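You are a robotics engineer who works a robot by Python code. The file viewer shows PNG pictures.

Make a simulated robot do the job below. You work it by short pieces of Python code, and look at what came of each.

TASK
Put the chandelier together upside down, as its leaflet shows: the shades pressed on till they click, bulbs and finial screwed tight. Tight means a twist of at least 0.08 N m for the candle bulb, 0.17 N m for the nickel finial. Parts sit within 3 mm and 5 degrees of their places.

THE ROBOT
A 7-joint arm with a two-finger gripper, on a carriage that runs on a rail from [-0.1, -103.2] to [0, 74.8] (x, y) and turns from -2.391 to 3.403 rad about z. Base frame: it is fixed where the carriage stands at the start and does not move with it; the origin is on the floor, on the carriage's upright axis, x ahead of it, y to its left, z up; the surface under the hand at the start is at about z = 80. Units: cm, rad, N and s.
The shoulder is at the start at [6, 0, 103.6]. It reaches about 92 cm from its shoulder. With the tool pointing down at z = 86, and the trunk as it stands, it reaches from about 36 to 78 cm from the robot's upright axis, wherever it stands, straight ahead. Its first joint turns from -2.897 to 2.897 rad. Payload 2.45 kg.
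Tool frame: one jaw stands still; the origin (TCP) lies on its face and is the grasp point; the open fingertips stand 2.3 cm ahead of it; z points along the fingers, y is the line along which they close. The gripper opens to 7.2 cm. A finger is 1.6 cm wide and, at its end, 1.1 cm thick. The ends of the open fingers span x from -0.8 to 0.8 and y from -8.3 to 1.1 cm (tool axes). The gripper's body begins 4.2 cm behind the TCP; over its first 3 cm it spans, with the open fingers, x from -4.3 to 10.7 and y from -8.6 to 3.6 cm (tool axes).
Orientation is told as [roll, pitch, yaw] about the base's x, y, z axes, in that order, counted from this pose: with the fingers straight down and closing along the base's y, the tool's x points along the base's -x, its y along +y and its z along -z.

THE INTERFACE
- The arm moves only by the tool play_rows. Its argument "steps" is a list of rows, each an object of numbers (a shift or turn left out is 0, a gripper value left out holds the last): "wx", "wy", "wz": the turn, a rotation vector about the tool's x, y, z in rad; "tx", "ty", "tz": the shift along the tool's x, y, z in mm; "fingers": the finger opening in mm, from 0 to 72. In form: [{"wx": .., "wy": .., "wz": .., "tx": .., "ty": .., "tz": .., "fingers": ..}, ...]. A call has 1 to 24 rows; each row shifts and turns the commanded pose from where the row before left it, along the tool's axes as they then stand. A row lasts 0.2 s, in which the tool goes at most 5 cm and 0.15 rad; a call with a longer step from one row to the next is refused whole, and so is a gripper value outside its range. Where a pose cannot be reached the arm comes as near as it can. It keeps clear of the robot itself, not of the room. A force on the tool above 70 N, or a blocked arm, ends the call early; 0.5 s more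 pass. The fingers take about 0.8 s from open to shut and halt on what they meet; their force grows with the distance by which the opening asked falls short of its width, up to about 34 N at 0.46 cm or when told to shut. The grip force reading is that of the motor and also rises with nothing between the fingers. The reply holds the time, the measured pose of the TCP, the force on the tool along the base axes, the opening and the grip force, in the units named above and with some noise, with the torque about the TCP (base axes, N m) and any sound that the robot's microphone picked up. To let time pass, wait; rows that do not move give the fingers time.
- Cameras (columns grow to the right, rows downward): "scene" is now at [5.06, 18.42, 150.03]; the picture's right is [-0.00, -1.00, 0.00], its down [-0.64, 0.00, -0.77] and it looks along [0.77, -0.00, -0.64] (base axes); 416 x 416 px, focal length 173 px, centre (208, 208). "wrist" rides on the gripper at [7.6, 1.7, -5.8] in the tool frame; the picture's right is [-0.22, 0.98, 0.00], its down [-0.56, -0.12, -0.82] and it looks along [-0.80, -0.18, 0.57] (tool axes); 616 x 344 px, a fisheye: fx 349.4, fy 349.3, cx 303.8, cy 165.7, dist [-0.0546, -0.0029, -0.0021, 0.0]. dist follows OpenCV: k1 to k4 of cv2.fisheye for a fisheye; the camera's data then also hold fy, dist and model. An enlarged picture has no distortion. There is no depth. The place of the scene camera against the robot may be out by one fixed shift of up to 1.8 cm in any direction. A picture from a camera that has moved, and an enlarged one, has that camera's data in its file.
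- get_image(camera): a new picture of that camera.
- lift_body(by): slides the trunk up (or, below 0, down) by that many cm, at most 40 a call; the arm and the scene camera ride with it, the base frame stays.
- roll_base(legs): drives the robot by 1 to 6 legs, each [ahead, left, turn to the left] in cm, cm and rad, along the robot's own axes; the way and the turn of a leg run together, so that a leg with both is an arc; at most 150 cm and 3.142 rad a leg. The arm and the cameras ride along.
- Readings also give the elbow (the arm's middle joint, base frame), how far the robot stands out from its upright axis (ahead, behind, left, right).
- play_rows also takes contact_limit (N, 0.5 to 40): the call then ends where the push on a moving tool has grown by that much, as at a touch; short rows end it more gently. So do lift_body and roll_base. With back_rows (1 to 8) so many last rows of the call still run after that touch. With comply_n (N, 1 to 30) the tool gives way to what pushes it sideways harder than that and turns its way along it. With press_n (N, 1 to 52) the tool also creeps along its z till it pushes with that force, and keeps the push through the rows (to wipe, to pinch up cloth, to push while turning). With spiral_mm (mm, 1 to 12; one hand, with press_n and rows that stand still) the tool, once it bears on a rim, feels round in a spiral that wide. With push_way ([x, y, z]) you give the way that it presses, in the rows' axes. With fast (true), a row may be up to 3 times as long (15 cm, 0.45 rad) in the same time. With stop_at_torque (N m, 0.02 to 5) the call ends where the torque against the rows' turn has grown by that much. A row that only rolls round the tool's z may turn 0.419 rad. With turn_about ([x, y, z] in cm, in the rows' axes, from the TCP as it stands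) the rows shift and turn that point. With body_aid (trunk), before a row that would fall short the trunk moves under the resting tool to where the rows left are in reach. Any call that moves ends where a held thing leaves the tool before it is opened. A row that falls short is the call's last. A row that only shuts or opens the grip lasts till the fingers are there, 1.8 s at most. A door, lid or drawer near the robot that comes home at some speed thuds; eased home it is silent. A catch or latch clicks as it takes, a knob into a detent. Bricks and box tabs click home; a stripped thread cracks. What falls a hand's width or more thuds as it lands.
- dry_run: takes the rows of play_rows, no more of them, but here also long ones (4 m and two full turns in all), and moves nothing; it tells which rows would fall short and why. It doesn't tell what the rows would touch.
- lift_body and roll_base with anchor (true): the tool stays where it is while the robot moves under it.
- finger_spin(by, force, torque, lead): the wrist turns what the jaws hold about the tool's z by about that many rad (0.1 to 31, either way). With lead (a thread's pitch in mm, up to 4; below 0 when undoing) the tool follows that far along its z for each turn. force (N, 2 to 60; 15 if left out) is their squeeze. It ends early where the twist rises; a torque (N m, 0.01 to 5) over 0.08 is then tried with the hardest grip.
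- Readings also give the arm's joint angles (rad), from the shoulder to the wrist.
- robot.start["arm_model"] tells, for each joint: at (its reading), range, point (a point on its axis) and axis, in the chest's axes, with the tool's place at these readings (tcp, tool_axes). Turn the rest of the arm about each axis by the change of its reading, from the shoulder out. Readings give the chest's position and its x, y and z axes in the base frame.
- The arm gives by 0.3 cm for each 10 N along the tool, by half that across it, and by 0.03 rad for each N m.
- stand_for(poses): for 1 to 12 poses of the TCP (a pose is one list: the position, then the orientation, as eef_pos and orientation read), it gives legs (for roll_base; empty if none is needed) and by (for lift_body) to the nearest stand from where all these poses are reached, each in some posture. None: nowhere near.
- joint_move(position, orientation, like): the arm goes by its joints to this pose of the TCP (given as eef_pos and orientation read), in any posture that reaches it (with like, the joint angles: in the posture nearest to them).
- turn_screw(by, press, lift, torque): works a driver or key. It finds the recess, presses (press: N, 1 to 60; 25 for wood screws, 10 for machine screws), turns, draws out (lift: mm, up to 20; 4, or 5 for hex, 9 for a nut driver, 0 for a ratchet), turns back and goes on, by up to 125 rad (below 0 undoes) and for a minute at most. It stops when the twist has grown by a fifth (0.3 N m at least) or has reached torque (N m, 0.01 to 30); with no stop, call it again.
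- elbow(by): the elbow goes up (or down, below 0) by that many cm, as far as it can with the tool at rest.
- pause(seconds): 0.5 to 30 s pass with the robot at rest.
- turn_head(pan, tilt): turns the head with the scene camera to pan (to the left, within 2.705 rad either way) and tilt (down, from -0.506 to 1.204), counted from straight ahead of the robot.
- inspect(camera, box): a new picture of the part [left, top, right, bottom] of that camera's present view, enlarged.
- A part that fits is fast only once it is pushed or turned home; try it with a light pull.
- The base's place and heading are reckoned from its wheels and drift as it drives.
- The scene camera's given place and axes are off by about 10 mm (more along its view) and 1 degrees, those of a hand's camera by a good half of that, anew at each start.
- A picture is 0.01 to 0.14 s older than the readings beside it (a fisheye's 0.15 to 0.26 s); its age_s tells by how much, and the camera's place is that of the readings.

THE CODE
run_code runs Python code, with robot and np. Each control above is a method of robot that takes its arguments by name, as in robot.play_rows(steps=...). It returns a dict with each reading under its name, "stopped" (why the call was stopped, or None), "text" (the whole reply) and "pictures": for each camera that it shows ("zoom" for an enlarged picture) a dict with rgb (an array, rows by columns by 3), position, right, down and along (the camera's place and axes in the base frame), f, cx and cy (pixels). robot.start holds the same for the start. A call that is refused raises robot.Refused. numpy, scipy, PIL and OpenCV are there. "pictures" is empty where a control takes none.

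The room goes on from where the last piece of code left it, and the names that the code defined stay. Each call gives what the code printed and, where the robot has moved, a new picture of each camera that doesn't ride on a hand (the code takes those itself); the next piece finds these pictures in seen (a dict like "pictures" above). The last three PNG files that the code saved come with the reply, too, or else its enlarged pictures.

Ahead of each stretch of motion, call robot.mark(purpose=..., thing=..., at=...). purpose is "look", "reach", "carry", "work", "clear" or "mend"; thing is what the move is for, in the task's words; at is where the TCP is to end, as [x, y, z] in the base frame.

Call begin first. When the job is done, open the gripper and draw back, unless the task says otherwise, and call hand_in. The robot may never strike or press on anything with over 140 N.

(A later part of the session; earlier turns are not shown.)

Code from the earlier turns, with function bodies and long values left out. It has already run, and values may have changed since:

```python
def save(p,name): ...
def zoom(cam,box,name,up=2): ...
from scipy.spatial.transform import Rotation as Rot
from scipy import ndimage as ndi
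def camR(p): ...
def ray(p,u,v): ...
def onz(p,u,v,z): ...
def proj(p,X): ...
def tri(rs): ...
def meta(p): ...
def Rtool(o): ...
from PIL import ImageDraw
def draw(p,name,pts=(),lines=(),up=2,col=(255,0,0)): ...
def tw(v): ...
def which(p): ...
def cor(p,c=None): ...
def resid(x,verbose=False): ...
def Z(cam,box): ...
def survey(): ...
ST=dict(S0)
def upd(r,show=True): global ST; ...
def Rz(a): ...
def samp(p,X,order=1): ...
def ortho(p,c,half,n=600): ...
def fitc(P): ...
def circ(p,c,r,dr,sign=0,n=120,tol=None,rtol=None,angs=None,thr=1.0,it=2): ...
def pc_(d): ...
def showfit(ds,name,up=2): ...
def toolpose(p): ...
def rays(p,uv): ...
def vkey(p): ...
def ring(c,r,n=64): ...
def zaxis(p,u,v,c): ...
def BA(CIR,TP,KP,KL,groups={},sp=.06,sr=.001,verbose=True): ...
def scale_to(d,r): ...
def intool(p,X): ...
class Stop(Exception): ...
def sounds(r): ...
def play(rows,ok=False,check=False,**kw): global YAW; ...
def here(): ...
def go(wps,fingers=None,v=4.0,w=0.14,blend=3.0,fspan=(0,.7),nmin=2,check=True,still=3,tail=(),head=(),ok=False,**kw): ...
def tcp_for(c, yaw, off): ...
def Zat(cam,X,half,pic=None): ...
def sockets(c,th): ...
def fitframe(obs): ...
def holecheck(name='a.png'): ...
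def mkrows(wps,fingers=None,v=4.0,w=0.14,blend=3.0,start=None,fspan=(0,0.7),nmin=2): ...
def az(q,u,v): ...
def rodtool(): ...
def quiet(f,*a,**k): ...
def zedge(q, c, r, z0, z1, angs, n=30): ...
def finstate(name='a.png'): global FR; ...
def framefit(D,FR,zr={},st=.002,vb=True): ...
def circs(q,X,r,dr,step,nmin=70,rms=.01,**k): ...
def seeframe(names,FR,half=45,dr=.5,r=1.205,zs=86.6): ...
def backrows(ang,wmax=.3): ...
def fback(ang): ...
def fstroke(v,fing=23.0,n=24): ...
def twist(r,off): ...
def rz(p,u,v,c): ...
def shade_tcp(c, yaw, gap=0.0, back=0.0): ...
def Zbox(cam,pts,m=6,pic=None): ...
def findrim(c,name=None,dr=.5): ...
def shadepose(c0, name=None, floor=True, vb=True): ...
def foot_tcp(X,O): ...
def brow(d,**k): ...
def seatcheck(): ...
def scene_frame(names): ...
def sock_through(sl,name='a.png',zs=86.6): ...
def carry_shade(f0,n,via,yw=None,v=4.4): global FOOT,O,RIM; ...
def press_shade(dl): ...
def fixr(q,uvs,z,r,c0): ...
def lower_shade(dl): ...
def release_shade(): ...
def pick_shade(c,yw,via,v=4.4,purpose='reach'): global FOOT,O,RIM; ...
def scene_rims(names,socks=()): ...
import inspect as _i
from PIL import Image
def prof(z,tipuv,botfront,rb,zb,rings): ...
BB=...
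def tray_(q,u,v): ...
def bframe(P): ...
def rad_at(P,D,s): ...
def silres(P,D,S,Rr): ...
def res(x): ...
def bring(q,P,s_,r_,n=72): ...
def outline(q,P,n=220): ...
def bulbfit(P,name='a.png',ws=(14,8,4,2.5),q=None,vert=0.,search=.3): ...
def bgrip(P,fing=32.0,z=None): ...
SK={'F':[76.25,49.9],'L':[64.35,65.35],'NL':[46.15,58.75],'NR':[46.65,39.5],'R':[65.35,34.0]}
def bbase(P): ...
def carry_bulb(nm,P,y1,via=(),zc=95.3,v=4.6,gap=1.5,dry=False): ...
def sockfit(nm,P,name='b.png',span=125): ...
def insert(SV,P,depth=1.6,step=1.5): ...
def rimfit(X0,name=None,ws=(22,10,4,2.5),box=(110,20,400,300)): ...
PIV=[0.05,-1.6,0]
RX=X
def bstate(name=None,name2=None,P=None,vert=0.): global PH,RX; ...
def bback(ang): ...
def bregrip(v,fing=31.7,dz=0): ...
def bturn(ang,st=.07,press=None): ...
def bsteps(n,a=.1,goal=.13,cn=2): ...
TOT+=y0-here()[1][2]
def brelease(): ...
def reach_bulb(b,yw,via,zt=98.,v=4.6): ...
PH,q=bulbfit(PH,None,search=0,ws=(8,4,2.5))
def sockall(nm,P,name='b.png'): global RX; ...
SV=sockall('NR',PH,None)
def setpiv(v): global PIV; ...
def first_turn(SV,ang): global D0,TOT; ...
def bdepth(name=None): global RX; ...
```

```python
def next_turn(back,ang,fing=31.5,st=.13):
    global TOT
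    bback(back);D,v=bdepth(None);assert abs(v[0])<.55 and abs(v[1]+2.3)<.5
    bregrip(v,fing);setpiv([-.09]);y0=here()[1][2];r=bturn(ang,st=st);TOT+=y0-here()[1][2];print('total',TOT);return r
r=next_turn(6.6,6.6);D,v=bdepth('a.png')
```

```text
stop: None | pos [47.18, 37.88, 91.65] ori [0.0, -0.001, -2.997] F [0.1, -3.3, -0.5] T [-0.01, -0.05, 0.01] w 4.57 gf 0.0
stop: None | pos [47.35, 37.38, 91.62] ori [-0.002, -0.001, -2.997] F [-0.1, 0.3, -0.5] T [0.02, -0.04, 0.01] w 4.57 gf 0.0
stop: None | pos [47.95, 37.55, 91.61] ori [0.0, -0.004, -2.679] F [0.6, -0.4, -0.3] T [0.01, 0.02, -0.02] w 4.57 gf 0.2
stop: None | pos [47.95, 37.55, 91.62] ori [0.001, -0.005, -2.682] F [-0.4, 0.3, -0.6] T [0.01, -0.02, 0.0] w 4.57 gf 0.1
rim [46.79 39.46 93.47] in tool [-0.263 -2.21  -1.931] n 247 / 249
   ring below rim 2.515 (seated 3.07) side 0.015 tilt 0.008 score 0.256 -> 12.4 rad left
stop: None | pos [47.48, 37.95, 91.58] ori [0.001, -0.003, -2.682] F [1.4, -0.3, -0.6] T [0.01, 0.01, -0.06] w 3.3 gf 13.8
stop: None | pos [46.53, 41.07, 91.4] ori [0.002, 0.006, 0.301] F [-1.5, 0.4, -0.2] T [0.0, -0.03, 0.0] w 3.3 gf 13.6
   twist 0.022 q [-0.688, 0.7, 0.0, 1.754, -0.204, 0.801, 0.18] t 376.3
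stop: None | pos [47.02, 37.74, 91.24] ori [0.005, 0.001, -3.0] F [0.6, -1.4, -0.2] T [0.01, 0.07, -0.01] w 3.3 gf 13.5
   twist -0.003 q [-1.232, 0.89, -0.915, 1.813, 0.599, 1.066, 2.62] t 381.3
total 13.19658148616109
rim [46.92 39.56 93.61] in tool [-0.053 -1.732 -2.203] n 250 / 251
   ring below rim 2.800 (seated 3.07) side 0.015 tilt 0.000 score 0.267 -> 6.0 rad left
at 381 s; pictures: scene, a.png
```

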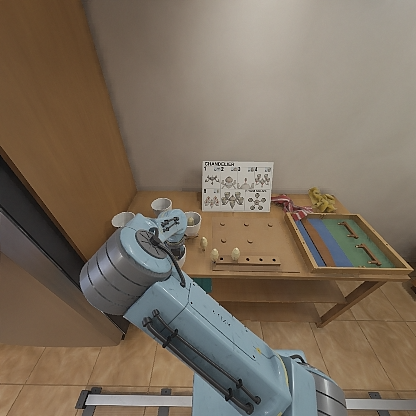

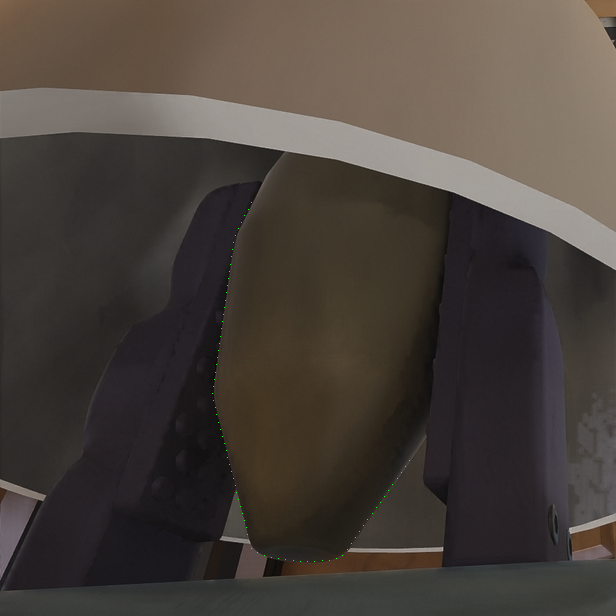

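```python
def last_turn(back,left,fing=30.6,room=None):
    global TOT
    bback(back);D,v=bdepth(None);assert abs(v[0])<.55 and abs(v[1]+2.3)<.5
    bregrip(v,fing);setpiv([-.09]);y0=here()[1][2];room=room or back+.1;fa=max(left-.8,0);ns=int(min(1.0,room-fa)/.07);nf=int(fa/.148);n2=min(nf,24-ns)
    r=None
    if nf>n2: r=bturn((nf-n2)*.148,st=.13)
    if r is None or not r['stopped']:
        r=play([dict(wz=.148)]*n2+[dict(wz=.07)]*ns,ok=True,turn_about=PIV,comply_n=2,stop_at_torque=.125);print('   twist',twist(r,PIV))
    print('total',TOT+y0-here()[1][2]);r=bsteps(4,.045,goal=.14,cn=None);TOT+=y0-here()[1][2];print('total',TOT,r['joint angles']);return r
r=last_turn(6.7,5.8);D,v=bdepth('a.png')
```

```text
stop: None | pos [47.08, 37.77, 91.54] ori [0.005, 0.001, -3.002] F [0.6, -2.5, -1.1] T [0.0, 0.0, 0.02] w 4.61 gf 0.0
stop: None | pos [47.05, 37.36, 91.54] ori [0.004, 0.001, -3.0] F [1.0, -0.5, 0.3] T [-0.03, -0.02, -0.01] w 4.61 gf 0.0
stop: None | pos [47.87, 37.51, 91.48] ori [0.004, 0.002, -2.587] F [-0.6, 0.4, -0.7] T [-0.02, 0.02, 0.01] w 4.61 gf 0.1
stop: None | pos [47.87, 37.51, 91.47] ori [0.005, -0.002, -2.589] F [-0.2, 0.2, -0.3] T [0.02, 0.01, 0.0] w 4.61 gf 0.1
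rim [46.88 39.5  93.53] in tool [ 0.059 -2.27  -2.04 ] n 210 / 211
   ring below rim 2.785 (seated 3.07) side 0.015 tilt 0.008 score 0.243 -> 6.3 rad left
stop: None | pos [47.78, 38.05, 91.49] ori [0.005, 0.0, -2.579] F [-0.7, 0.0, -0.4] T [-0.02, 0.0, 0.02] w 3.28 gf 18.3
stop: None | pos [46.33, 41.14, 91.38] ori [0.002, 0.005, 0.294] F [-2.1, -2.9, 0.3] T [0.06, 0.09, 0.0] w 3.28 gf 17.8
   twist 0.046 q [-0.681, 0.702, 0.012, 1.754, -0.213, 0.801, 0.195] t 395.1
stop: None | pos [48.24, 38.44, 91.25] ori [0.005, 0.013, -2.182] F [0.9, 1.6, -0.7] T [-0.05, -0.06, 0.02] w 3.28 gf 18.1
   twist 0.05003299040418362
total 19.08151344964842
0 yaw -2.227 F [-0.5, 2.9, 0.7] Tz 0.07 twist 0.102 t 400.7 None
1 yaw -2.271 F [1.2, 4.4, 0.1] Tz 0.03 twist 0.097 t 401.2 None
2 yaw -2.319 F [-0.3, 2.2, -2.5] Tz 0.05 twist 0.072 t 401.7 None
3 yaw -2.359 F [1.4, 2.0, 0.6] Tz 0.1 twist 0.139 t 402.2 None
total 19.256938218512644 [-1.112, 0.817, -0.721, 1.782, 0.466, 0.948, 2.149]
rim [46.81 39.44 93.45] in tool [-0.067 -1.724 -2.215] n 256 / 256
   ring below rim 3.065 (seated 3.07) side -0.015 tilt -0.008 score 0.235 -> 0.1 rad left
at 402 s; pictures: scene, a.png
```

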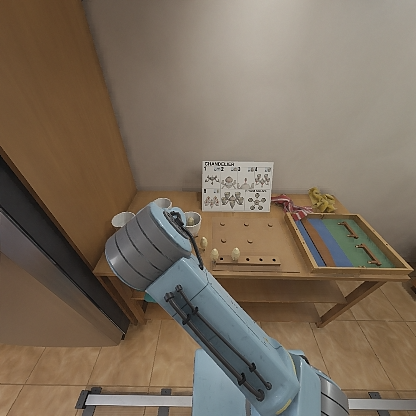

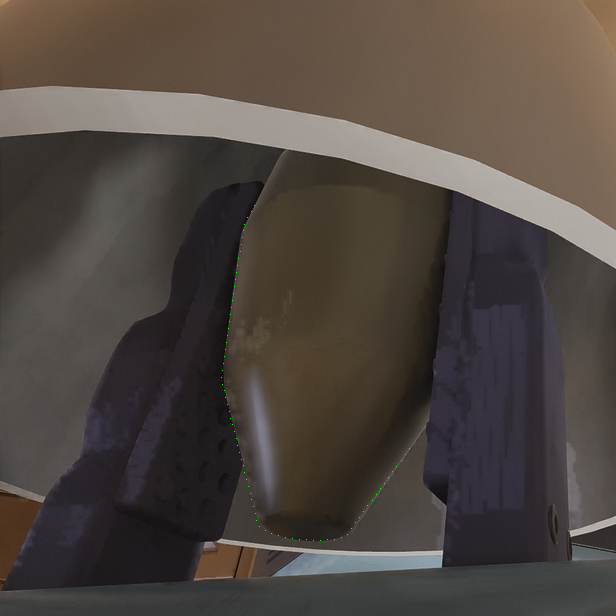

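```python
r=bsteps(2,.075,goal=.17,cn=None)
```

```text
0 yaw -2.439 F [1.6, 3.2, 0.4] Tz 0.1 twist 0.153 t 402.7 None
1 yaw -2.508 F [0.7, 3.7, 0.1] Tz 0.12 twist 0.164 t 403.3 None
at 403 s; pictures: scene
```

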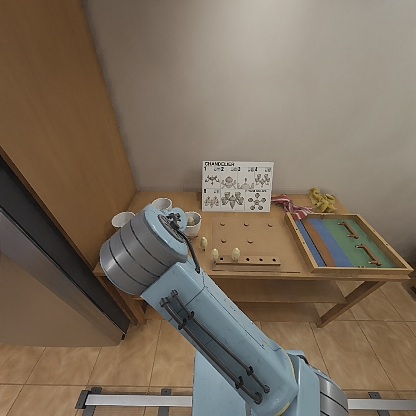

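```python
def poses(c,yaws,z): return [list(map(float,tcp_for([c[0],c[1],z],y,[0,-2.2,0])))+[0,0,float((y+np.pi)%(2*np.pi)-np.pi)] for y in yaws]
for nm,ys in (('F',np.linspace(-3,3,12)),('F',np.linspace(-.6,3.3,8)),('L',np.linspace(-.3,3.6,8)),('NL',np.linspace(-3,3.6,12))):
    r=robot.stand_for(poses=poses(np.array(SK[nm])+[.15,0],ys,91.3));print(nm,ys[[0,-1]],{k:v for k,v in r.items() if k not in('pictures','text')})
print(robot.start['arm_model'])
```

```text
F [-3.  3.] {'stopped': None, 'legs': None, 'by': None}
F [-0.6  3.3] {'stopped': None, 'legs': None, 'by': None}
L [-0.3  3.6] {'stopped': None, 'legs': [[0.25, 52.03, 0.0]], 'by': 0.0}
NL [-3.   3.6] {'stopped': None, 'legs': [[0.07, 14.53, 0.0]], 'by': 0.0}
{'at': [0.21328, 0.1974, 0.23492, 1.76191, -0.44995, 1.40551, -0.36495], 'range': [[-2.86234, 2.86234], [-1.46608, 2.05949], [-2.56563, 2.56563], [0.03491, 2.56563], [-2.86234, 2.86234], [-2.86234, 2.86234], [-3.00197, 3.00197]], 'point': [[6.0, 0.0, -16.84], [6.0, 0.0, 0.0], [8.33, -0.5, 11.94], [17.53, -1.58, 39.07], [28.58, -1.38, 38.74], [49.02, -0.65, 30.51], [49.02, -0.65, 23.51]], 'axis': [[0.0, 0.0, -1.0], [0.2116, 0.9773, 0.0], [0.1916, -0.0415, 0.9806], [-0.0173, 0.9988, 0.0456], [0.9271, 0.0331, -0.3734], [0.3092, 0.8089, -0.5001], [0.0001, 0.0, -1.0]], 'slides': [False, False, False, False, False, False, False], 'tcp': [49.02, -0.65, 12.35], 'tool_axes': [[-1.0, 0.0001, -0.0001], [0.0001, 1.0, 0.0], [0.0001, 0.0, -1.0]]}
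at 403 s; pictures: scene
```

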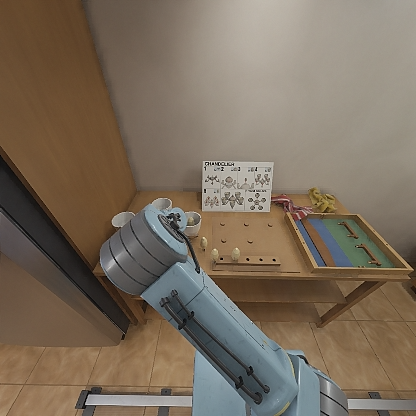

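```python
for nm,ys in (('F',np.linspace(0,3,6)),('F',np.linspace(.4,2.7,6)),('F',np.array([1.57,1.6])),('F',np.array([-1.57,-1.6])),('F',np.array([0,0.1])),('L',np.linspace(-.3,3.3,8)),('L',np.linspace(-.3,3.,8))):
    r=robot.stand_for(poses=poses(np.array(SK[nm])+[.15,0],ys,91.3));print(nm,ys[[0,-1]],{k:v for k,v in r.items() if k not in('pictures','text')})
```

```text
F [0. 3.] {'stopped': None, 'legs': None, 'by': None}
F [0.4 2.7] {'stopped': None, 'legs': None, 'by': None}
F [1.57 1.6 ] {'stopped': None, 'legs': [[0.17, 37.0, 0.0]], 'by': 0.0}
F [-1.57 -1.6 ] {'stopped': None, 'legs': None, 'by': None}
F [0.  0.1] {'stopped': None, 'legs': None, 'by': None}
L [-0.3  3.3] {'stopped': None, 'legs': [[0.25, 52.03, 0.0]], 'by': 0.0}
L [-0.3  3. ] {'stopped': None, 'legs': [[0.25, 52.03, 0.0]], 'by': 0.0}
at 403 s; pictures: scene
```

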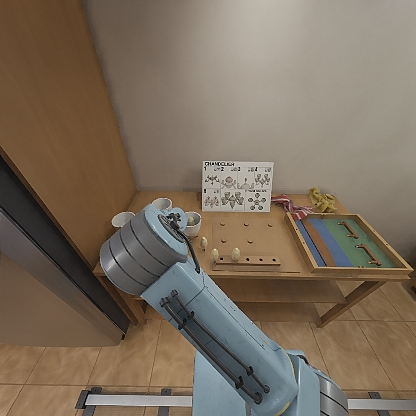

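```python
def dry(ps):
    T,o,_=here();rows=[];Ra=Rtool(o)
    for p,y in ps:
        Rb=Rtool([0,0,y]);d=Ra.T@(np.array(p)-T)*10;rv=Rot.from_matrix(Ra.T@Rb).as_rotvec();rows.append(dict(tx=float(d[0]),ty=float(d[1]),tz=float(d[2]),wx=float(rv[0]),wy=float(rv[1]),wz=float(rv[2])));T=np.array(p);Ra=Rb
    return robot.dry_run(steps=rows)['text']
for dy in (0,4,8):
    ys=np.linspace(-2.6,3.0,15);print(dy,dry([(tcp_for([76.45,7.4+dy,91.4],y,[0,-2.2,0]),y) for y in ys])[:700],'\n')
for yb in (42,46,50):
    ys=np.linspace(-.3,3.7,11);print('L',yb,dry([(tcp_for([64.5,7.4+65.35-yb,91.4],y,[0,-2.2,0]),y) for y in ys])[:500],'\n')
    ys=np.linspace(-3,3.5,15);print('NL',yb,dry([(tcp_for([46.3,7.4+58.75-yb,91.4],y,[0,-2.2,0]),y) for y in ys])[:500],'\n')
```

```text
0 would fall short: row 15 (row 15: joint 7 at its end (1 is at the shoulder); short by 0.3 cm and 0.122 rad; another posture of the arm reaches the last pose; with body_aid the robot looks for a place from which the rows are in reach) 

4 would fall short: row 15 (row 15: joint 7 at its end (1 is at the shoulder); short by 0.2 cm and 0.087 rad; another posture of the arm reaches the last pose; with body_aid the robot looks for a place from which the rows are in reach) 

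8 would fall short: row 15 (row 15: joint 7 at its end (1 is at the shoulder); short by 0.1 cm and 0.052 rad; another posture of the arm reaches the last pose; with body_aid the robot looks for a place from which the rows are in reach) 

L 42 would fall short: row 11 (row 11: joint 7 at its end (1 is at the shoulder); short by 0.4 cm and 0.157 rad; another posture of the arm reaches the last pose; with body_aid the robot looks for a place from which the rows are in reach) 

NL 42 every row is in reach 

L 46 would fall short: row 11 (row 11: joint 7 at its end (1 is at the shoulder); short by 0.4 cm and 0.192 rad; another posture of the arm reaches the last pose; with body_aid the robot looks for a place from which the rows are in reach) 

NL 46 every row is in reach 

L 50 would fall short: row 11 (row 11: joint 7 at its end (1 is at the shoulder); short by 0.5 cm and 0.227 rad; another posture of the arm reaches the last pose; with body_aid the robot looks for a place from which the rows are in reach) 

NL 50 every row is in reach
at 403 s; pictures: scene
```

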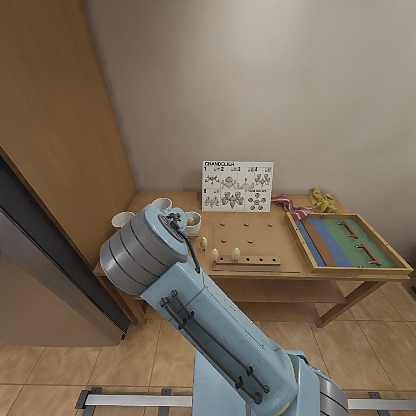

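```python
via=brelease();D,v=bdepth('a.png')
P=reach_bulb('b3',-.55,via)
```

```text
stop: None | pos [47.76, 38.02, 91.2] ori [0.006, 0.01, -2.508] F [0.7, -0.1, 0.1] T [-0.01, -0.01, -0.03] w 4.7 gf 0.1
stop: None | pos [48.03, 37.56, 91.77] ori [0.005, 0.01, -2.518] F [-0.6, 0.2, -0.1] T [0.0, 0.0, 0.0] w 4.7 gf 0.0
rim [46.84 39.42 93.6 ] in tool [ 0.029 -2.282 -1.842] n 232 / 233
   ring below rim 3.070 (seated 3.07) side 0.030 tilt 0.016 score 0.239 -> -0.0 rad left
stop: None | pos [52.56, 15.62, 87.02] ori [-0.004, 0.005, -0.551] F [0.8, -0.1, 0.1] T [-0.03, -0.01, -0.02] w 5.6 gf 0.2
   at [52.701 15.533 87.148] [-0.004  0.004 -0.555] q [-0.321, 0.71, -0.206, 1.962, 0.131, 0.581, 0.325] rows 22 t 409.3
bulb in tool [ 0.017 -2.87   0.743 -0.007  0.   ] n 217 / 217 | ring [51.17 13.1  86.42] lean(base dir) deg [ 0.02 -0.25]
at 409 s; pictures: scene, a.png, b.png
```

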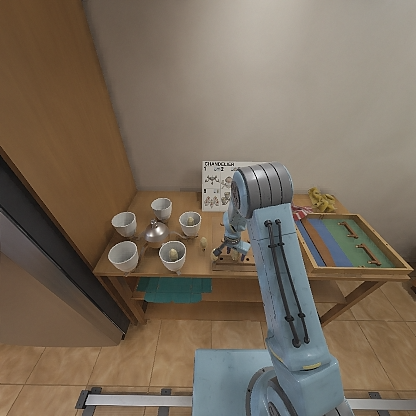

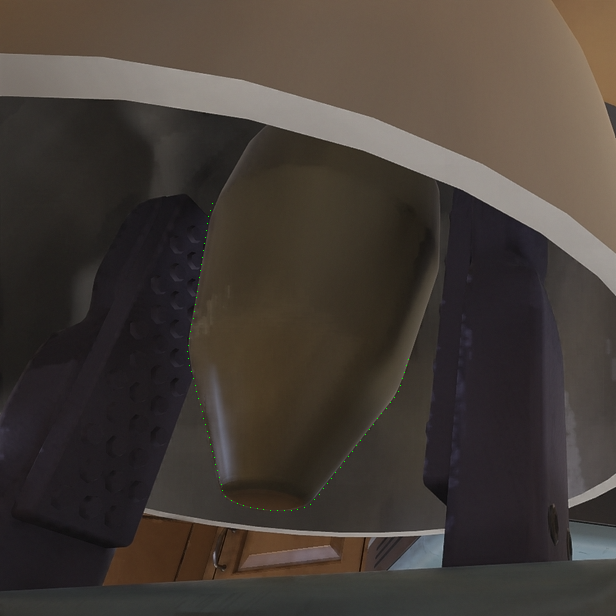

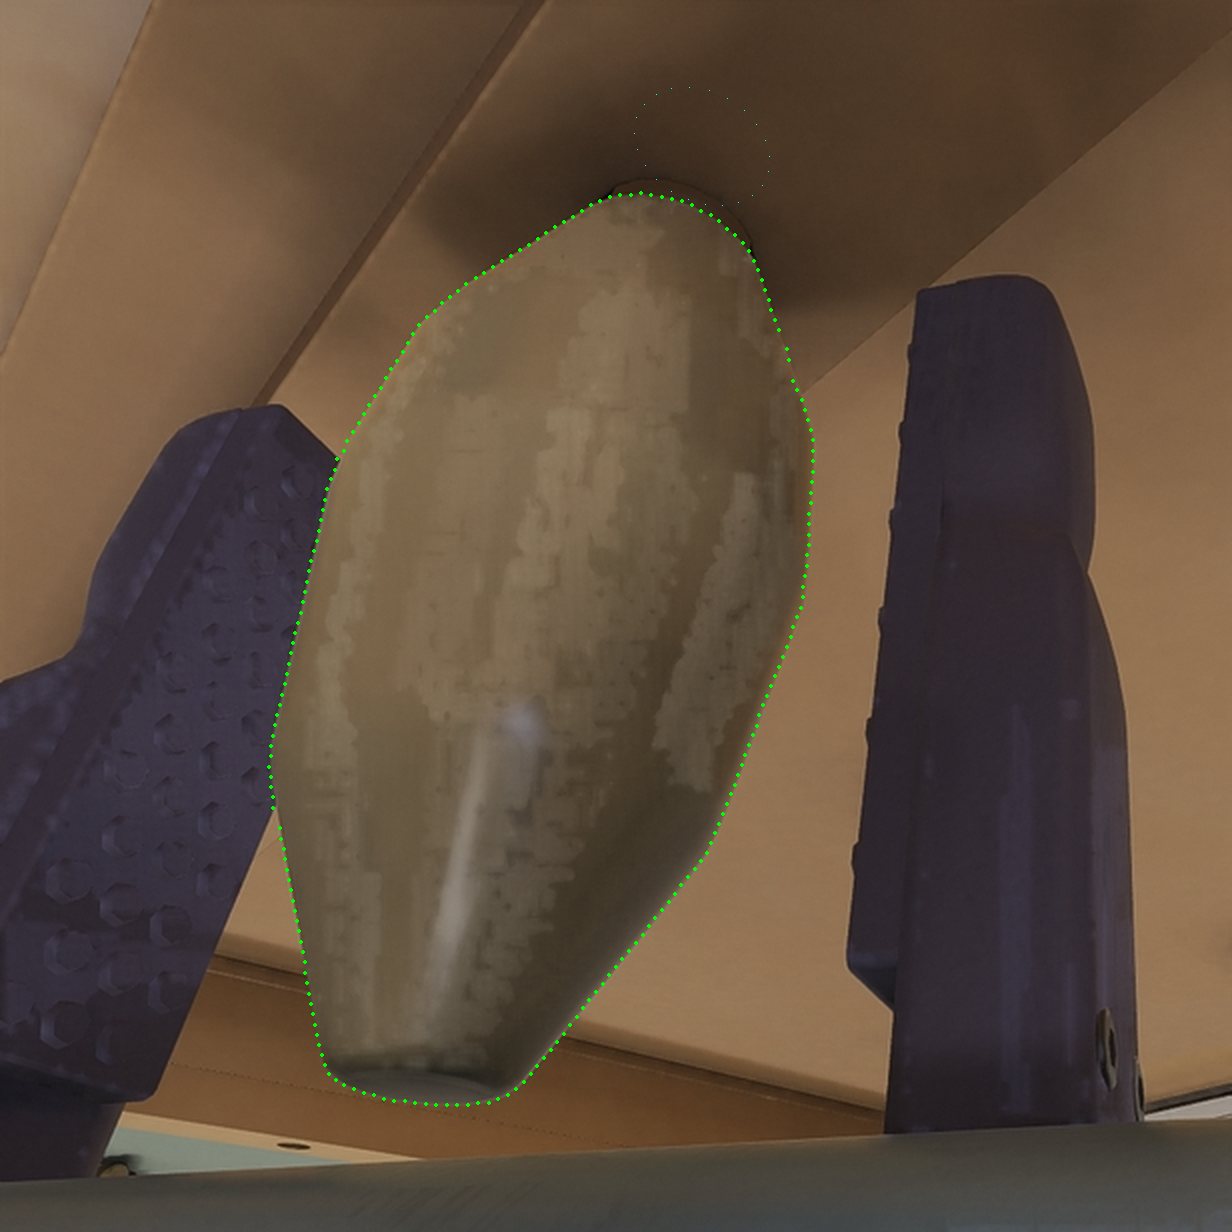

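```python
r=bgrip(P,31.5)
PH,q=bulbfit([-.06,-1.75,P[2],0,0],None,search=.1);assert 3.15<r['grip_width']<3.45 and np.abs(PH[3:]).max()<.04
SK['NL']=[46.3,58.75];SK['F']=[76.35,50.0];SK['L']=[64.45,65.4]
def lift_bulb(nm,y1,end=None,zc=96.3):
    T,o,_=here();off=bbase(PH);B=T+Rtool(o)@off;y0=o[2];E=B[:2] if end is None else np.array(end)
    robot.mark(purpose='carry',thing='candle bulb',at=[SK[nm][0]+.5,SK[nm][1]-1.6,92.0])
    pts=[(B+[0,0,6.],y0),(np.r_[B[:2],zc-3],y0+(y1-y0)*.2),(np.r_[E,zc],y1)]
    return go([(tcp_for(a,y,off),y) for a,y in pts],v=3.5,w=.147,blend=2.5,still=0)
def to_socket(nm,y1,zc=96.3,gap=1.5):
    T,o,_=here();off=bbase(PH);y0=o[2];S=np.r_[SK[nm],86.7]
    return go([(tcp_for(a,y,off),y) for a,y in [(np.r_[S[:2],zc],y0+(y1-y0)*.88),(S+[0,0,gap],y1)]],v=4.2,w=.147,still=2)
lift_bulb('NL',1.4,end=[50.5,20])
r=upd(robot.roll_base(legs=[[0,22,0]]));sounds(r);print(r['robot x, y, heading']);assert not r['stopped'] or 'track' in r['stopped']
to_socket('NL',3.6)
PH,q=bulbfit(PH,None,search=0,ws=(8,4,2.5));SV=sockall('NL',PH);print(ST["joints allow a turn about the tool's z of"],ST['elbow'])
```

```text
stop: None | pos [51.88, 14.64, 87.16] ori [-0.004, 0.005, -0.551] F [-0.8, 0.6, 0.1] T [0.03, 0.04, 0.03] w 3.32 gf 14.6
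bulb in tool [-0.069 -1.788  0.747 -0.013  0.005] n 161 / 161 | ring [51.12 13.1  86.45] lean(base dir) deg [ 0.35 -0.2 ]
stop: None | pos [48.76, 20.2, 102.53] ori [-0.002, -0.002, 1.405] F [0.6, -0.1, -0.5] T [-0.01, -0.01, -0.02] w 3.32 gf 14.7
   at [ 48.734  20.1   102.751] [-0.005 -0.     1.406] q [-0.099, 0.377, 0.234, 1.957, -0.37, 0.955, -1.257] rows 18 t 414.8
stop: None | pos [48.62, 41.64, 102.67] ori [-0.002, -0.002, 1.402] F [-0.4, 0.0, -0.2] T [0.01, -0.01, -0.03] w 3.32 gf 14.5
[0.1, 29.02, 0.0]
stop: None | pos [47.19, 57.07, 94.53] ori [0.001, 0.001, -2.685] F [0.6, -0.5, -0.3] T [-0.01, 0.02, 0.02] w 3.32 gf 14.6
   at [47.264 57.079 94.532] [-0.001  0.001  3.596] q [-0.131, 0.696, 0.668, 1.847, -0.833, 0.937, -2.738] rows 20 t 421.6
bulb in tool [-0.05  -1.749  0.736 -0.018 -0.001] n 153 / 158 | ring [46.45 58.63 93.8 ] lean(base dir) deg [-0.9  -0.33]
socket [46.124 58.759 86.741] n 108 r 1.209 in tool [-0.297 -2.002  7.792] base [-0.149 -1.753  6.223] delta [-0.148 -0.249  1.569]
rim [46.16 58.74 93.62] in tool [-0.266 -1.978  0.913] n 256 / 256
outer [-0.297 -2.002  7.792] chamfer [-0.281 -1.993  7.762] 119 rim [-0.275 -1.971  7.743]
delta [-0.132 -0.24   1.538]
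[6.283, -0.349] [33.75, 35.19, 132.66]
at 422 s; pictures: scene, b.png
```

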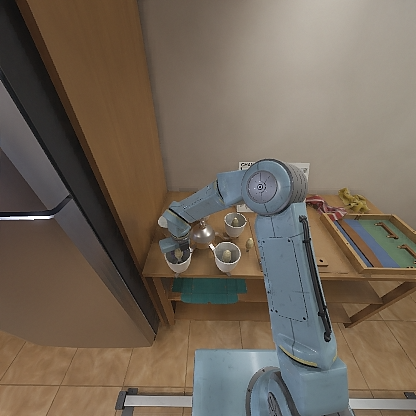

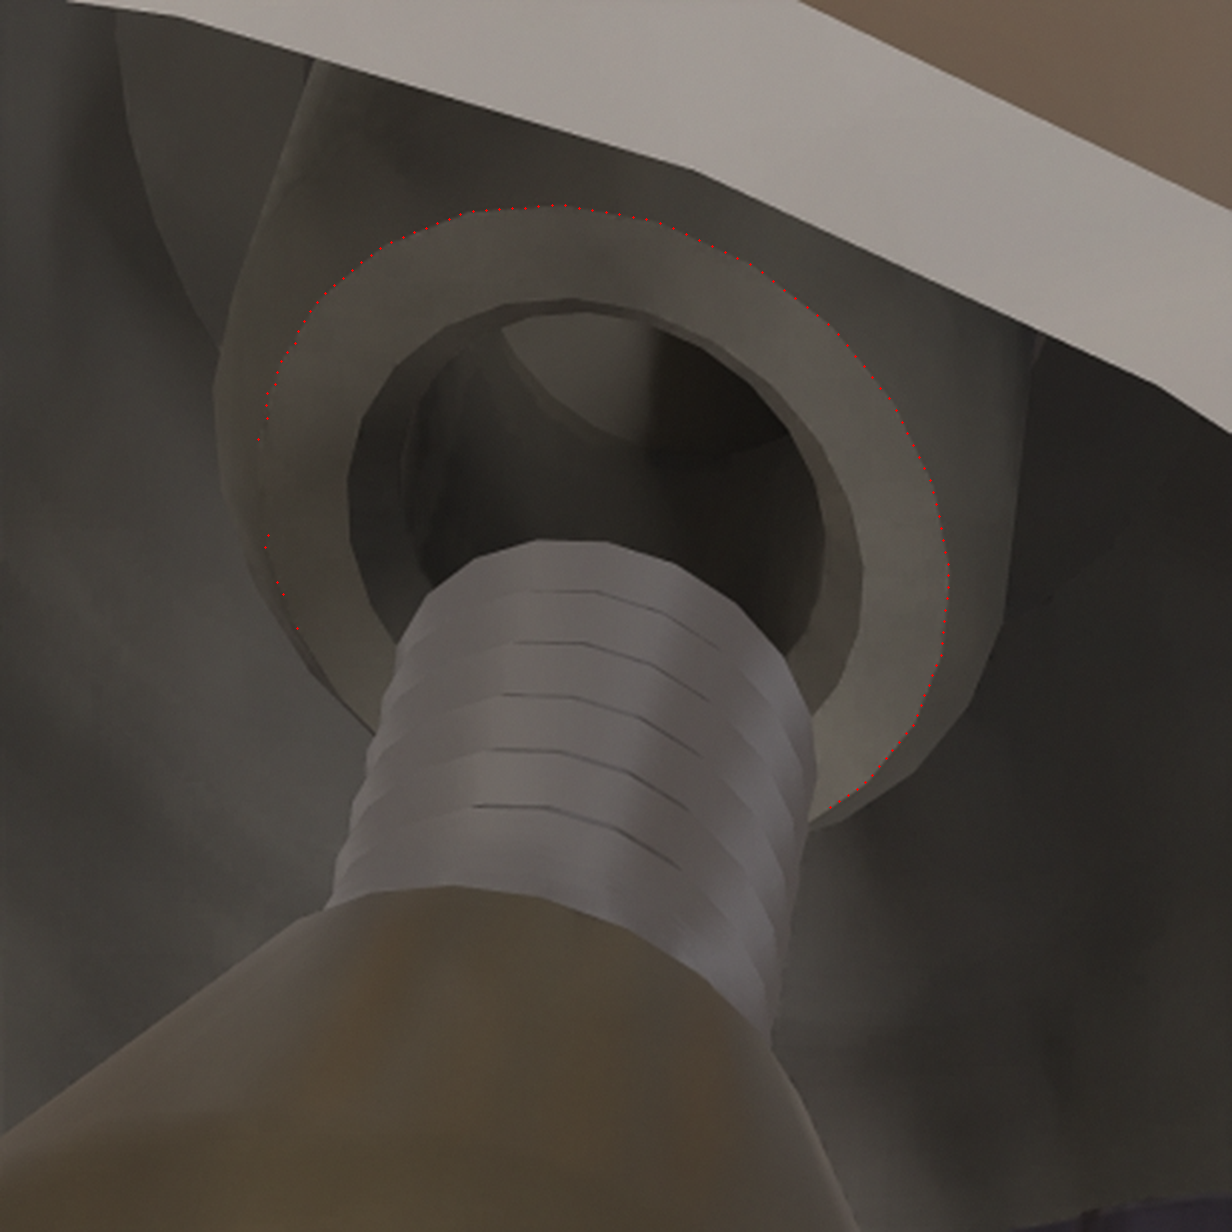

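```python
exec(_i.getsource(insert).replace("contact_limit=2.5","contact_limit=3.2"))
def first_turn(SV,ang):
    global TOT,D0
    r=insert(SV,PH,depth=1.2,step=2.);D0,v=bdepth(None)
    assert r['stopped'] and 1.75<D0<2.4 and np.abs(PH[:2]-v[:2]).max()<.25
    setpiv(v);robot.mark(purpose='work',thing='candle bulb',at=[float(RX[0]),float(RX[1]),91.3])
    y0=here()[1][2];r=bturn(ang,st=.13,press=2.5);TOT=y0-here()[1][2];print('total',TOT,'elbow',r['elbow']);return bdepth('a.png')
D,v=first_turn(SV,6.6)
```

```text
stop: stopped in row 10: the force on the tool changed by as much as was asked; the commanded pose now lies on the row's line, as far along as the tool got | pos [46.72, 57.29, 91.96] ori [-0.003, 0.001, -2.684] F [-0.4, 1.9, 0.5] T [0.12, 0.05, -0.01] w 3.32 gf 15.1
depth in socket 0.9771596758496424
rim [46.07 58.84 93.49] in tool [-0.049 -1.758 -1.461] n 264 / 264
   ring below rim 2.235 (seated 3.07) side 0.015 tilt 0.008 score 0.273 -> 18.6 rad left
stop: None | pos [45.69, 60.39, 91.93] ori [0.009, 0.003, 0.3] F [-1.9, 0.7, 0.4] T [0.02, -0.01, -0.06] w 3.32 gf 10.6
   twist -0.032 q [-0.757, 0.661, -0.133, 1.829, -0.054, 0.77, 0.04] t 430.5
stop: None | pos [46.37, 57.23, 91.71] ori [-0.01, -0.002, -3.002] F [1.5, -0.3, -0.1] T [0.02, 0.03, -0.03] w 3.32 gf 10.1
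   twist -0.006 q [-1.278, 0.911, -1.026, 1.888, 0.688, 1.122, 2.464] t 435.5
total 6.597340937789111 elbow [18.96, 59.98, 126.66]
rim [46.09 58.85 93.51] in tool [-0.041 -1.786 -1.792] n 257 / 257
   ring below rim 2.515 (seated 3.07) side 0.000 tilt 0.000 score 0.264 -> 12.4 rad left
at 435 s; pictures: scene, a.png
```

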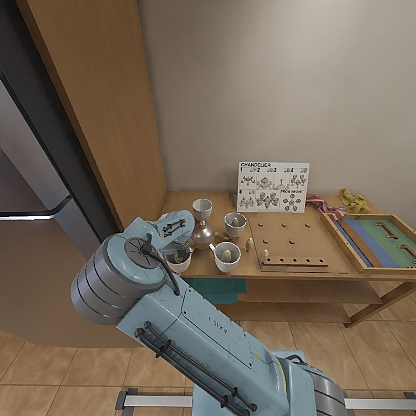

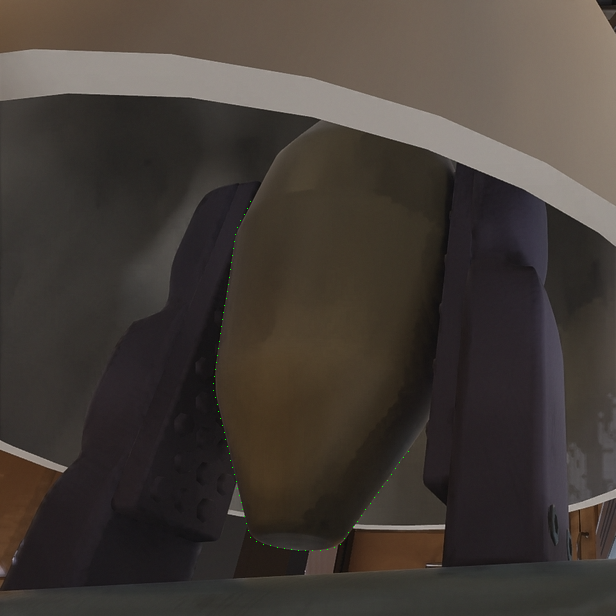

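```python
exec(_i.getsource(last_turn).replace("bsteps(4,.045,goal=.14","bsteps(5,.06,goal=.145"))
r=next_turn(6.6,6.6);assert not r['stopped']
r=last_turn(6.6,5.8);D,v=bdepth('a.png')
```

```text
stop: None | pos [46.21, 57.11, 91.66] ori [-0.013, -0.011, -3.001] F [0.6, -1.6, 0.7] T [0.02, 0.01, 0.0] w 4.65 gf 0.0
stop: None | pos [46.39, 56.66, 91.64] ori [-0.013, -0.011, -3.001] F [-0.1, 0.0, 0.2] T [0.02, 0.01, -0.04] w 4.65 gf 0.1
stop: None | pos [47.01, 56.93, 91.58] ori [-0.009, -0.006, -2.681] F [-1.5, -0.7, 0.8] T [0.03, 0.01, 0.0] w 4.65 gf 0.0
stop: None | pos [47.01, 56.92, 91.57] ori [-0.01, -0.008, -2.685] F [1.2, -0.4, 0.0] T [0.0, 0.0, -0.02] w 4.65 gf 0.0
rim [46.09 58.83 93.57] in tool [-0.06  -2.277 -1.907] n 228 / 231
   ring below rim 2.535 (seated 3.07) side 0.015 tilt 0.008 score 0.261 -> 11.9 rad left
stop: None | pos [46.8, 57.23, 91.62] ori [-0.009, -0.006, -2.689] F [3.1, 0.4, 0.7] T [0.02, 0.05, 0.01] w 3.28 gf 9.1
stop: None | pos [45.75, 60.55, 91.52] ori [0.013, 0.005, 0.289] F [-0.8, -0.6, 0.1] T [-0.03, -0.02, -0.04] w 3.28 gf 9.3
   twist -0.025 q [-0.716, 0.665, -0.077, 1.831, -0.094, 0.754, 0.093] t 449.0
stop: None | pos [46.38, 57.3, 91.41] ori [-0.005, -0.007, -3.011] F [-1.0, -2.9, -1.2] T [-0.06, 0.05, 0.06] w 3.28 gf 9.1
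   twist 0.039 q [-1.258, 0.894, -0.986, 1.885, 0.66, 1.089, 2.515] t 456.0
total 13.203169214039626
stop: None | pos [46.31, 57.27, 91.71] ori [-0.005, -0.007, -3.01] F [0.4, -1.9, -0.1] T [0.0, 0.01, -0.01] w 4.57 gf 0.0
stop: None | pos [46.22, 56.8, 91.64] ori [-0.004, -0.007, -3.009] F [-0.2, 0.5, 1.0] T [0.02, 0.01, 0.04] w 4.57 gf 0.1
stop: None | pos [47.05, 56.84, 91.52] ori [-0.009, -0.009, -2.699] F [-0.1, -0.1, -0.1] T [0.01, -0.03, -0.02] w 4.57 gf 0.2
stop: None | pos [47.06, 56.84, 91.51] ori [-0.009, -0.009, -2.697] F [-0.2, 0.0, -0.4] T [-0.01, 0.0, 0.02] w 4.57 gf 0.0
rim [46.12 58.76 93.65] in tool [-0.073 -2.288 -1.917] n 227 / 230
   ring below rim 2.815 (seated 3.07) side 0.000 tilt 0.000 score 0.256 -> 5.7 rad left
stop: None | pos [46.8, 57.36, 91.53] ori [-0.009, -0.009, -2.697] F [-1.7, 0.7, -0.2] T [0.08, 0.03, -0.01] w 3.33 gf 16.9
stop: None | pos [45.91, 60.55, 91.43] ori [0.005, 0.005, 0.184] F [0.2, 0.5, -0.1] T [-0.01, -0.01, 0.06] w 3.3 gf 16.4
   twist 0.056 q [-0.702, 0.668, -0.056, 1.824, -0.127, 0.761, 0.223] t 471.8
stop: stopped in row 19: the torque grew by the amount asked; the commanded pose is now the measured one | pos [47.75, 58.28, 91.45] ori [0.0, 0.003, -1.867] F [-0.9, 0.0, -0.6] T [-0.04, -0.03, -0.06] w 3.3 gf 16.9
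   twist -0.06485106752983433
total 18.65490389749263
0 yaw -1.919 F [0.4, 2.0, -0.2] Tz 0.12 twist 0.153 t 476.8 None
total 18.706189532252175 [-1.044, 0.764, -0.637, 1.826, 0.407, 0.89, 1.747]
rim [45.97 58.84 93.51] in tool [-0.026 -1.751 -2.052] n 260 / 260
   ring below rim 3.085 (seated 3.07) side 0.015 tilt 0.000 score 0.247 -> -0.3 rad left
at 477 s; pictures: scene, a.png
```

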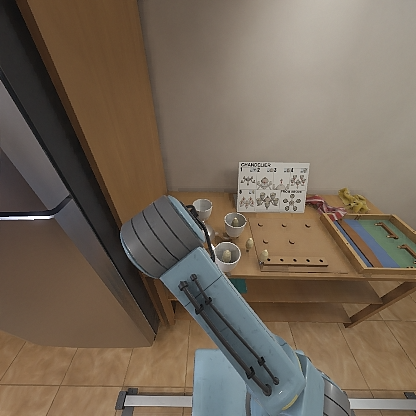

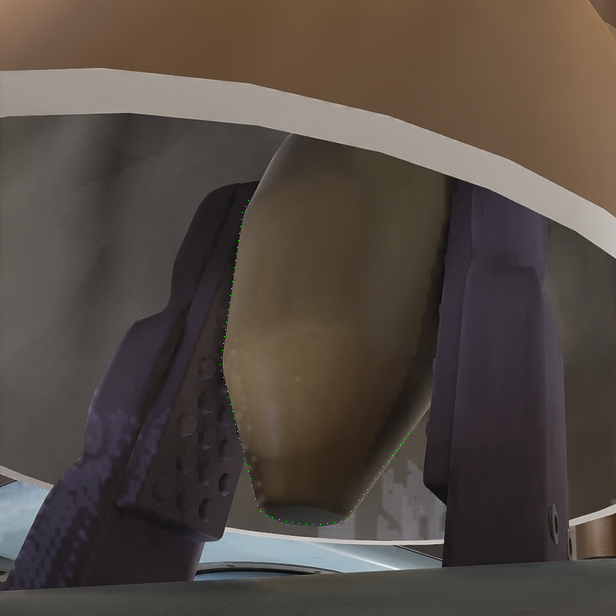

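```python
r=bsteps(1,.05,cn=None);assert twist(r,PIV)>.105
BB['b2']=[50.6,22.35,80.7]
via=brelease();D,v=bdepth('a.png')
P=reach_bulb('b2',0.05,via)
```

```text
0 yaw -1.965 F [-1.4, 2.6, -0.1] Tz 0.12 twist 0.149 t 477.3 None
stop: None | pos [47.61, 58.08, 91.41] ori [-0.002, 0.006, -1.977] F [1.3, -1.3, 0.4] T [-0.01, 0.0, 0.01] w 4.67 gf 0.1
stop: None | pos [48.17, 57.85, 91.67] ori [-0.002, 0.004, -1.975] F [-0.1, -0.6, 0.4] T [0.01, 0.0, -0.02] w 4.67 gf 0.0
rim [46.08 58.71 93.63] in tool [ 0.027 -2.237 -1.862] n 232 / 232
   ring below rim 3.070 (seated 3.07) side 0.000 tilt 0.008 score 0.236 -> -0.0 rad left
stop: None | pos [50.36, 25.27, 87.15] ori [0.005, -0.001, 0.054] F [-0.1, -0.4, 0.2] T [0.0, 0.01, -0.02] w 5.59 gf 0.0
   at [50.466 25.332 87.356] [ 0.003 -0.001  0.053] q [0.003, 0.661, -0.115, 2.065, 0.054, 0.492, -0.435] rows 23 t 483.2
bulb in tool [ 0.014 -2.68   0.792 -0.005 -0.006] n 214 / 220 | ring [50.6  22.66 86.56] lean(base dir) deg [ 0.37 -0.17]
at 483 s; pictures: scene, a.png, b.png
```

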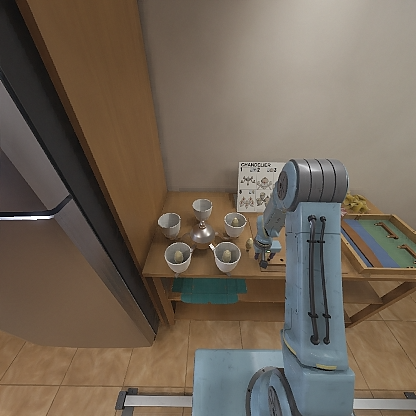

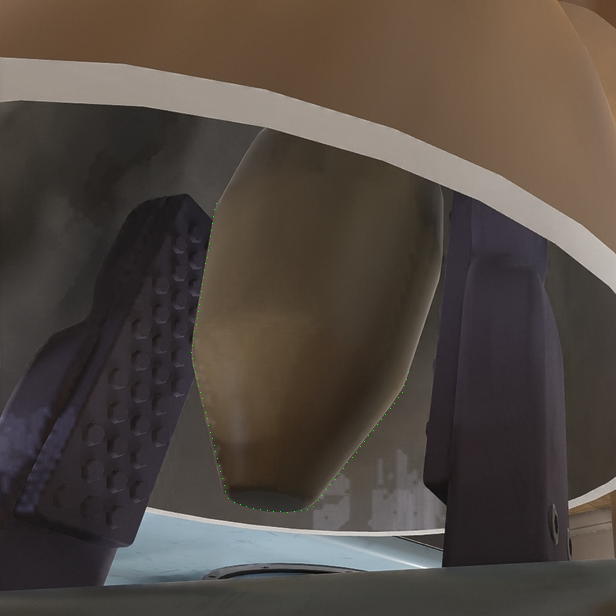

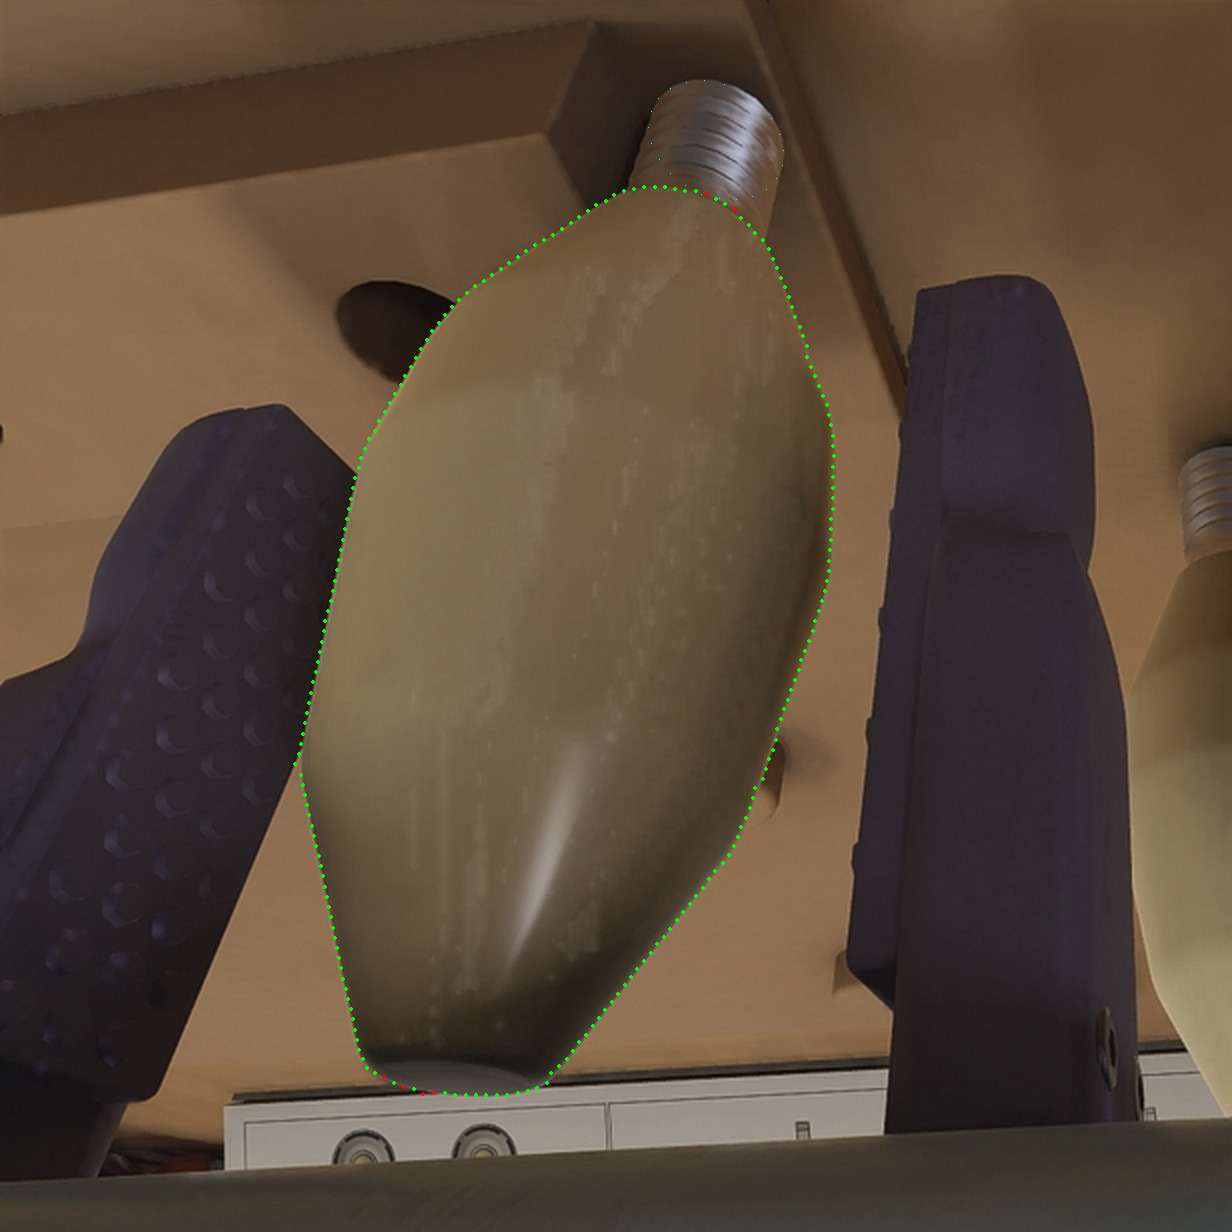

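```python
r=bgrip(P,31.3)
PH,q=bulbfit([-.06,-1.75,P[2],0,0],None,search=.1);assert 3.15<r['grip_width']<3.45 and np.abs(PH[3:]).max()<.04
T,o,_=here();off=bbase(PH);B=T+Rtool(o)@off;y0=o[2]
robot.mark(purpose='carry',thing='candle bulb',at=[75.8,48.4,92.0])
go([(tcp_for(a,y,off),y) for a,y in [(B+[0,.3,6.],y0),(np.r_[B[:2]+[1,.5],96.3],.55),([68.5,28.5,96.6],2.2)]],v=4.,w=.147,blend=2.5,still=0)
r=upd(robot.roll_base(legs=[[0,18.5,0]]));sounds(r);print(r['robot x, y, heading']);assert not r['stopped'] or 'track' in r['stopped']
T,o,_=here();S=np.r_[SK['F'],86.7]
go([(tcp_for(a,y,off),y) for a,y in [(np.r_[S[:2]-[.8,.2],95.5],2.55),(S+[0,0,1.5],2.78)]],v=3.5,w=.147,blend=2.2,still=2)
PH,q=bulbfit(PH,None,search=0,ws=(8,4,2.5));SV=sockall('F',PH);print(ST["joints allow a turn about the tool's z of"],ST['elbow'])
```

```text
stop: None | pos [50.39, 24.29, 87.04] ori [-0.002, 0.0, 0.056] F [-0.1, 0.0, 0.1] T [-0.02, 0.0, -0.01] w 3.33 gf 15.8
bulb in tool [ 0.139 -1.766  0.707 -0.011  0.014] n 162 / 165 | ring [50.69 22.54 86.54] lean(base dir) deg [0.73 0.67]
stop: None | pos [66.97, 27.66, 102.75] ori [0.005, -0.003, 2.199] F [0.0, 0.5, -0.9] T [0.02, 0.03, -0.01] w 3.33 gf 16.0
   at [ 67.034  27.497 102.866] [ 0.003 -0.001  2.197] q [0.195, 0.752, 0.307, 1.272, -0.614, 1.363, -2.452] rows 19 t 489.0
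stop: None | pos [67.01, 46.16, 102.81] ori [0.004, 0.002, 2.196] F [-0.3, -0.2, 0.2] T [-0.01, -0.01, 0.0] w 3.33 gf 15.2
[-0.12, 47.93, 0.004]
stop: None | pos [75.81, 48.38, 94.42] ori [0.006, 0.001, 2.777] F [-0.4, 0.0, -0.4] T [0.02, -0.01, 0.01] w 3.33 gf 16.0
   at [75.831 48.388 94.374] [ 0.003 -0.001  2.778] q [0.176, 1.147, 0.571, 0.789, -1.002, 1.573, -3.009] rows 10 t 493.0
bulb in tool [ 0.149 -1.749  0.702 -0.018  0.01 ] n 163 / 163 | ring [76.59 49.97 93.67] lean(base dir) deg [-1.26 -0.31]
socket [76.299 50.393 86.707] n 114 r 1.206 in tool [-0.268 -2.06   7.661] base [ 0.052 -1.693  6.188] delta [-0.321 -0.367  1.473]
rim [76.3  50.35 93.55] in tool [-0.256 -2.006  0.816] n 254 / 254
outer [-0.268 -2.06   7.661] chamfer [-0.282 -2.066  7.693] 100 rim [-0.249 -2.023  7.645]
delta [-0.321 -0.367  1.473]
[6.283, 0.0] [44.24, 43.08, 117.62]
at 493 s; pictures: scene, b.png
```

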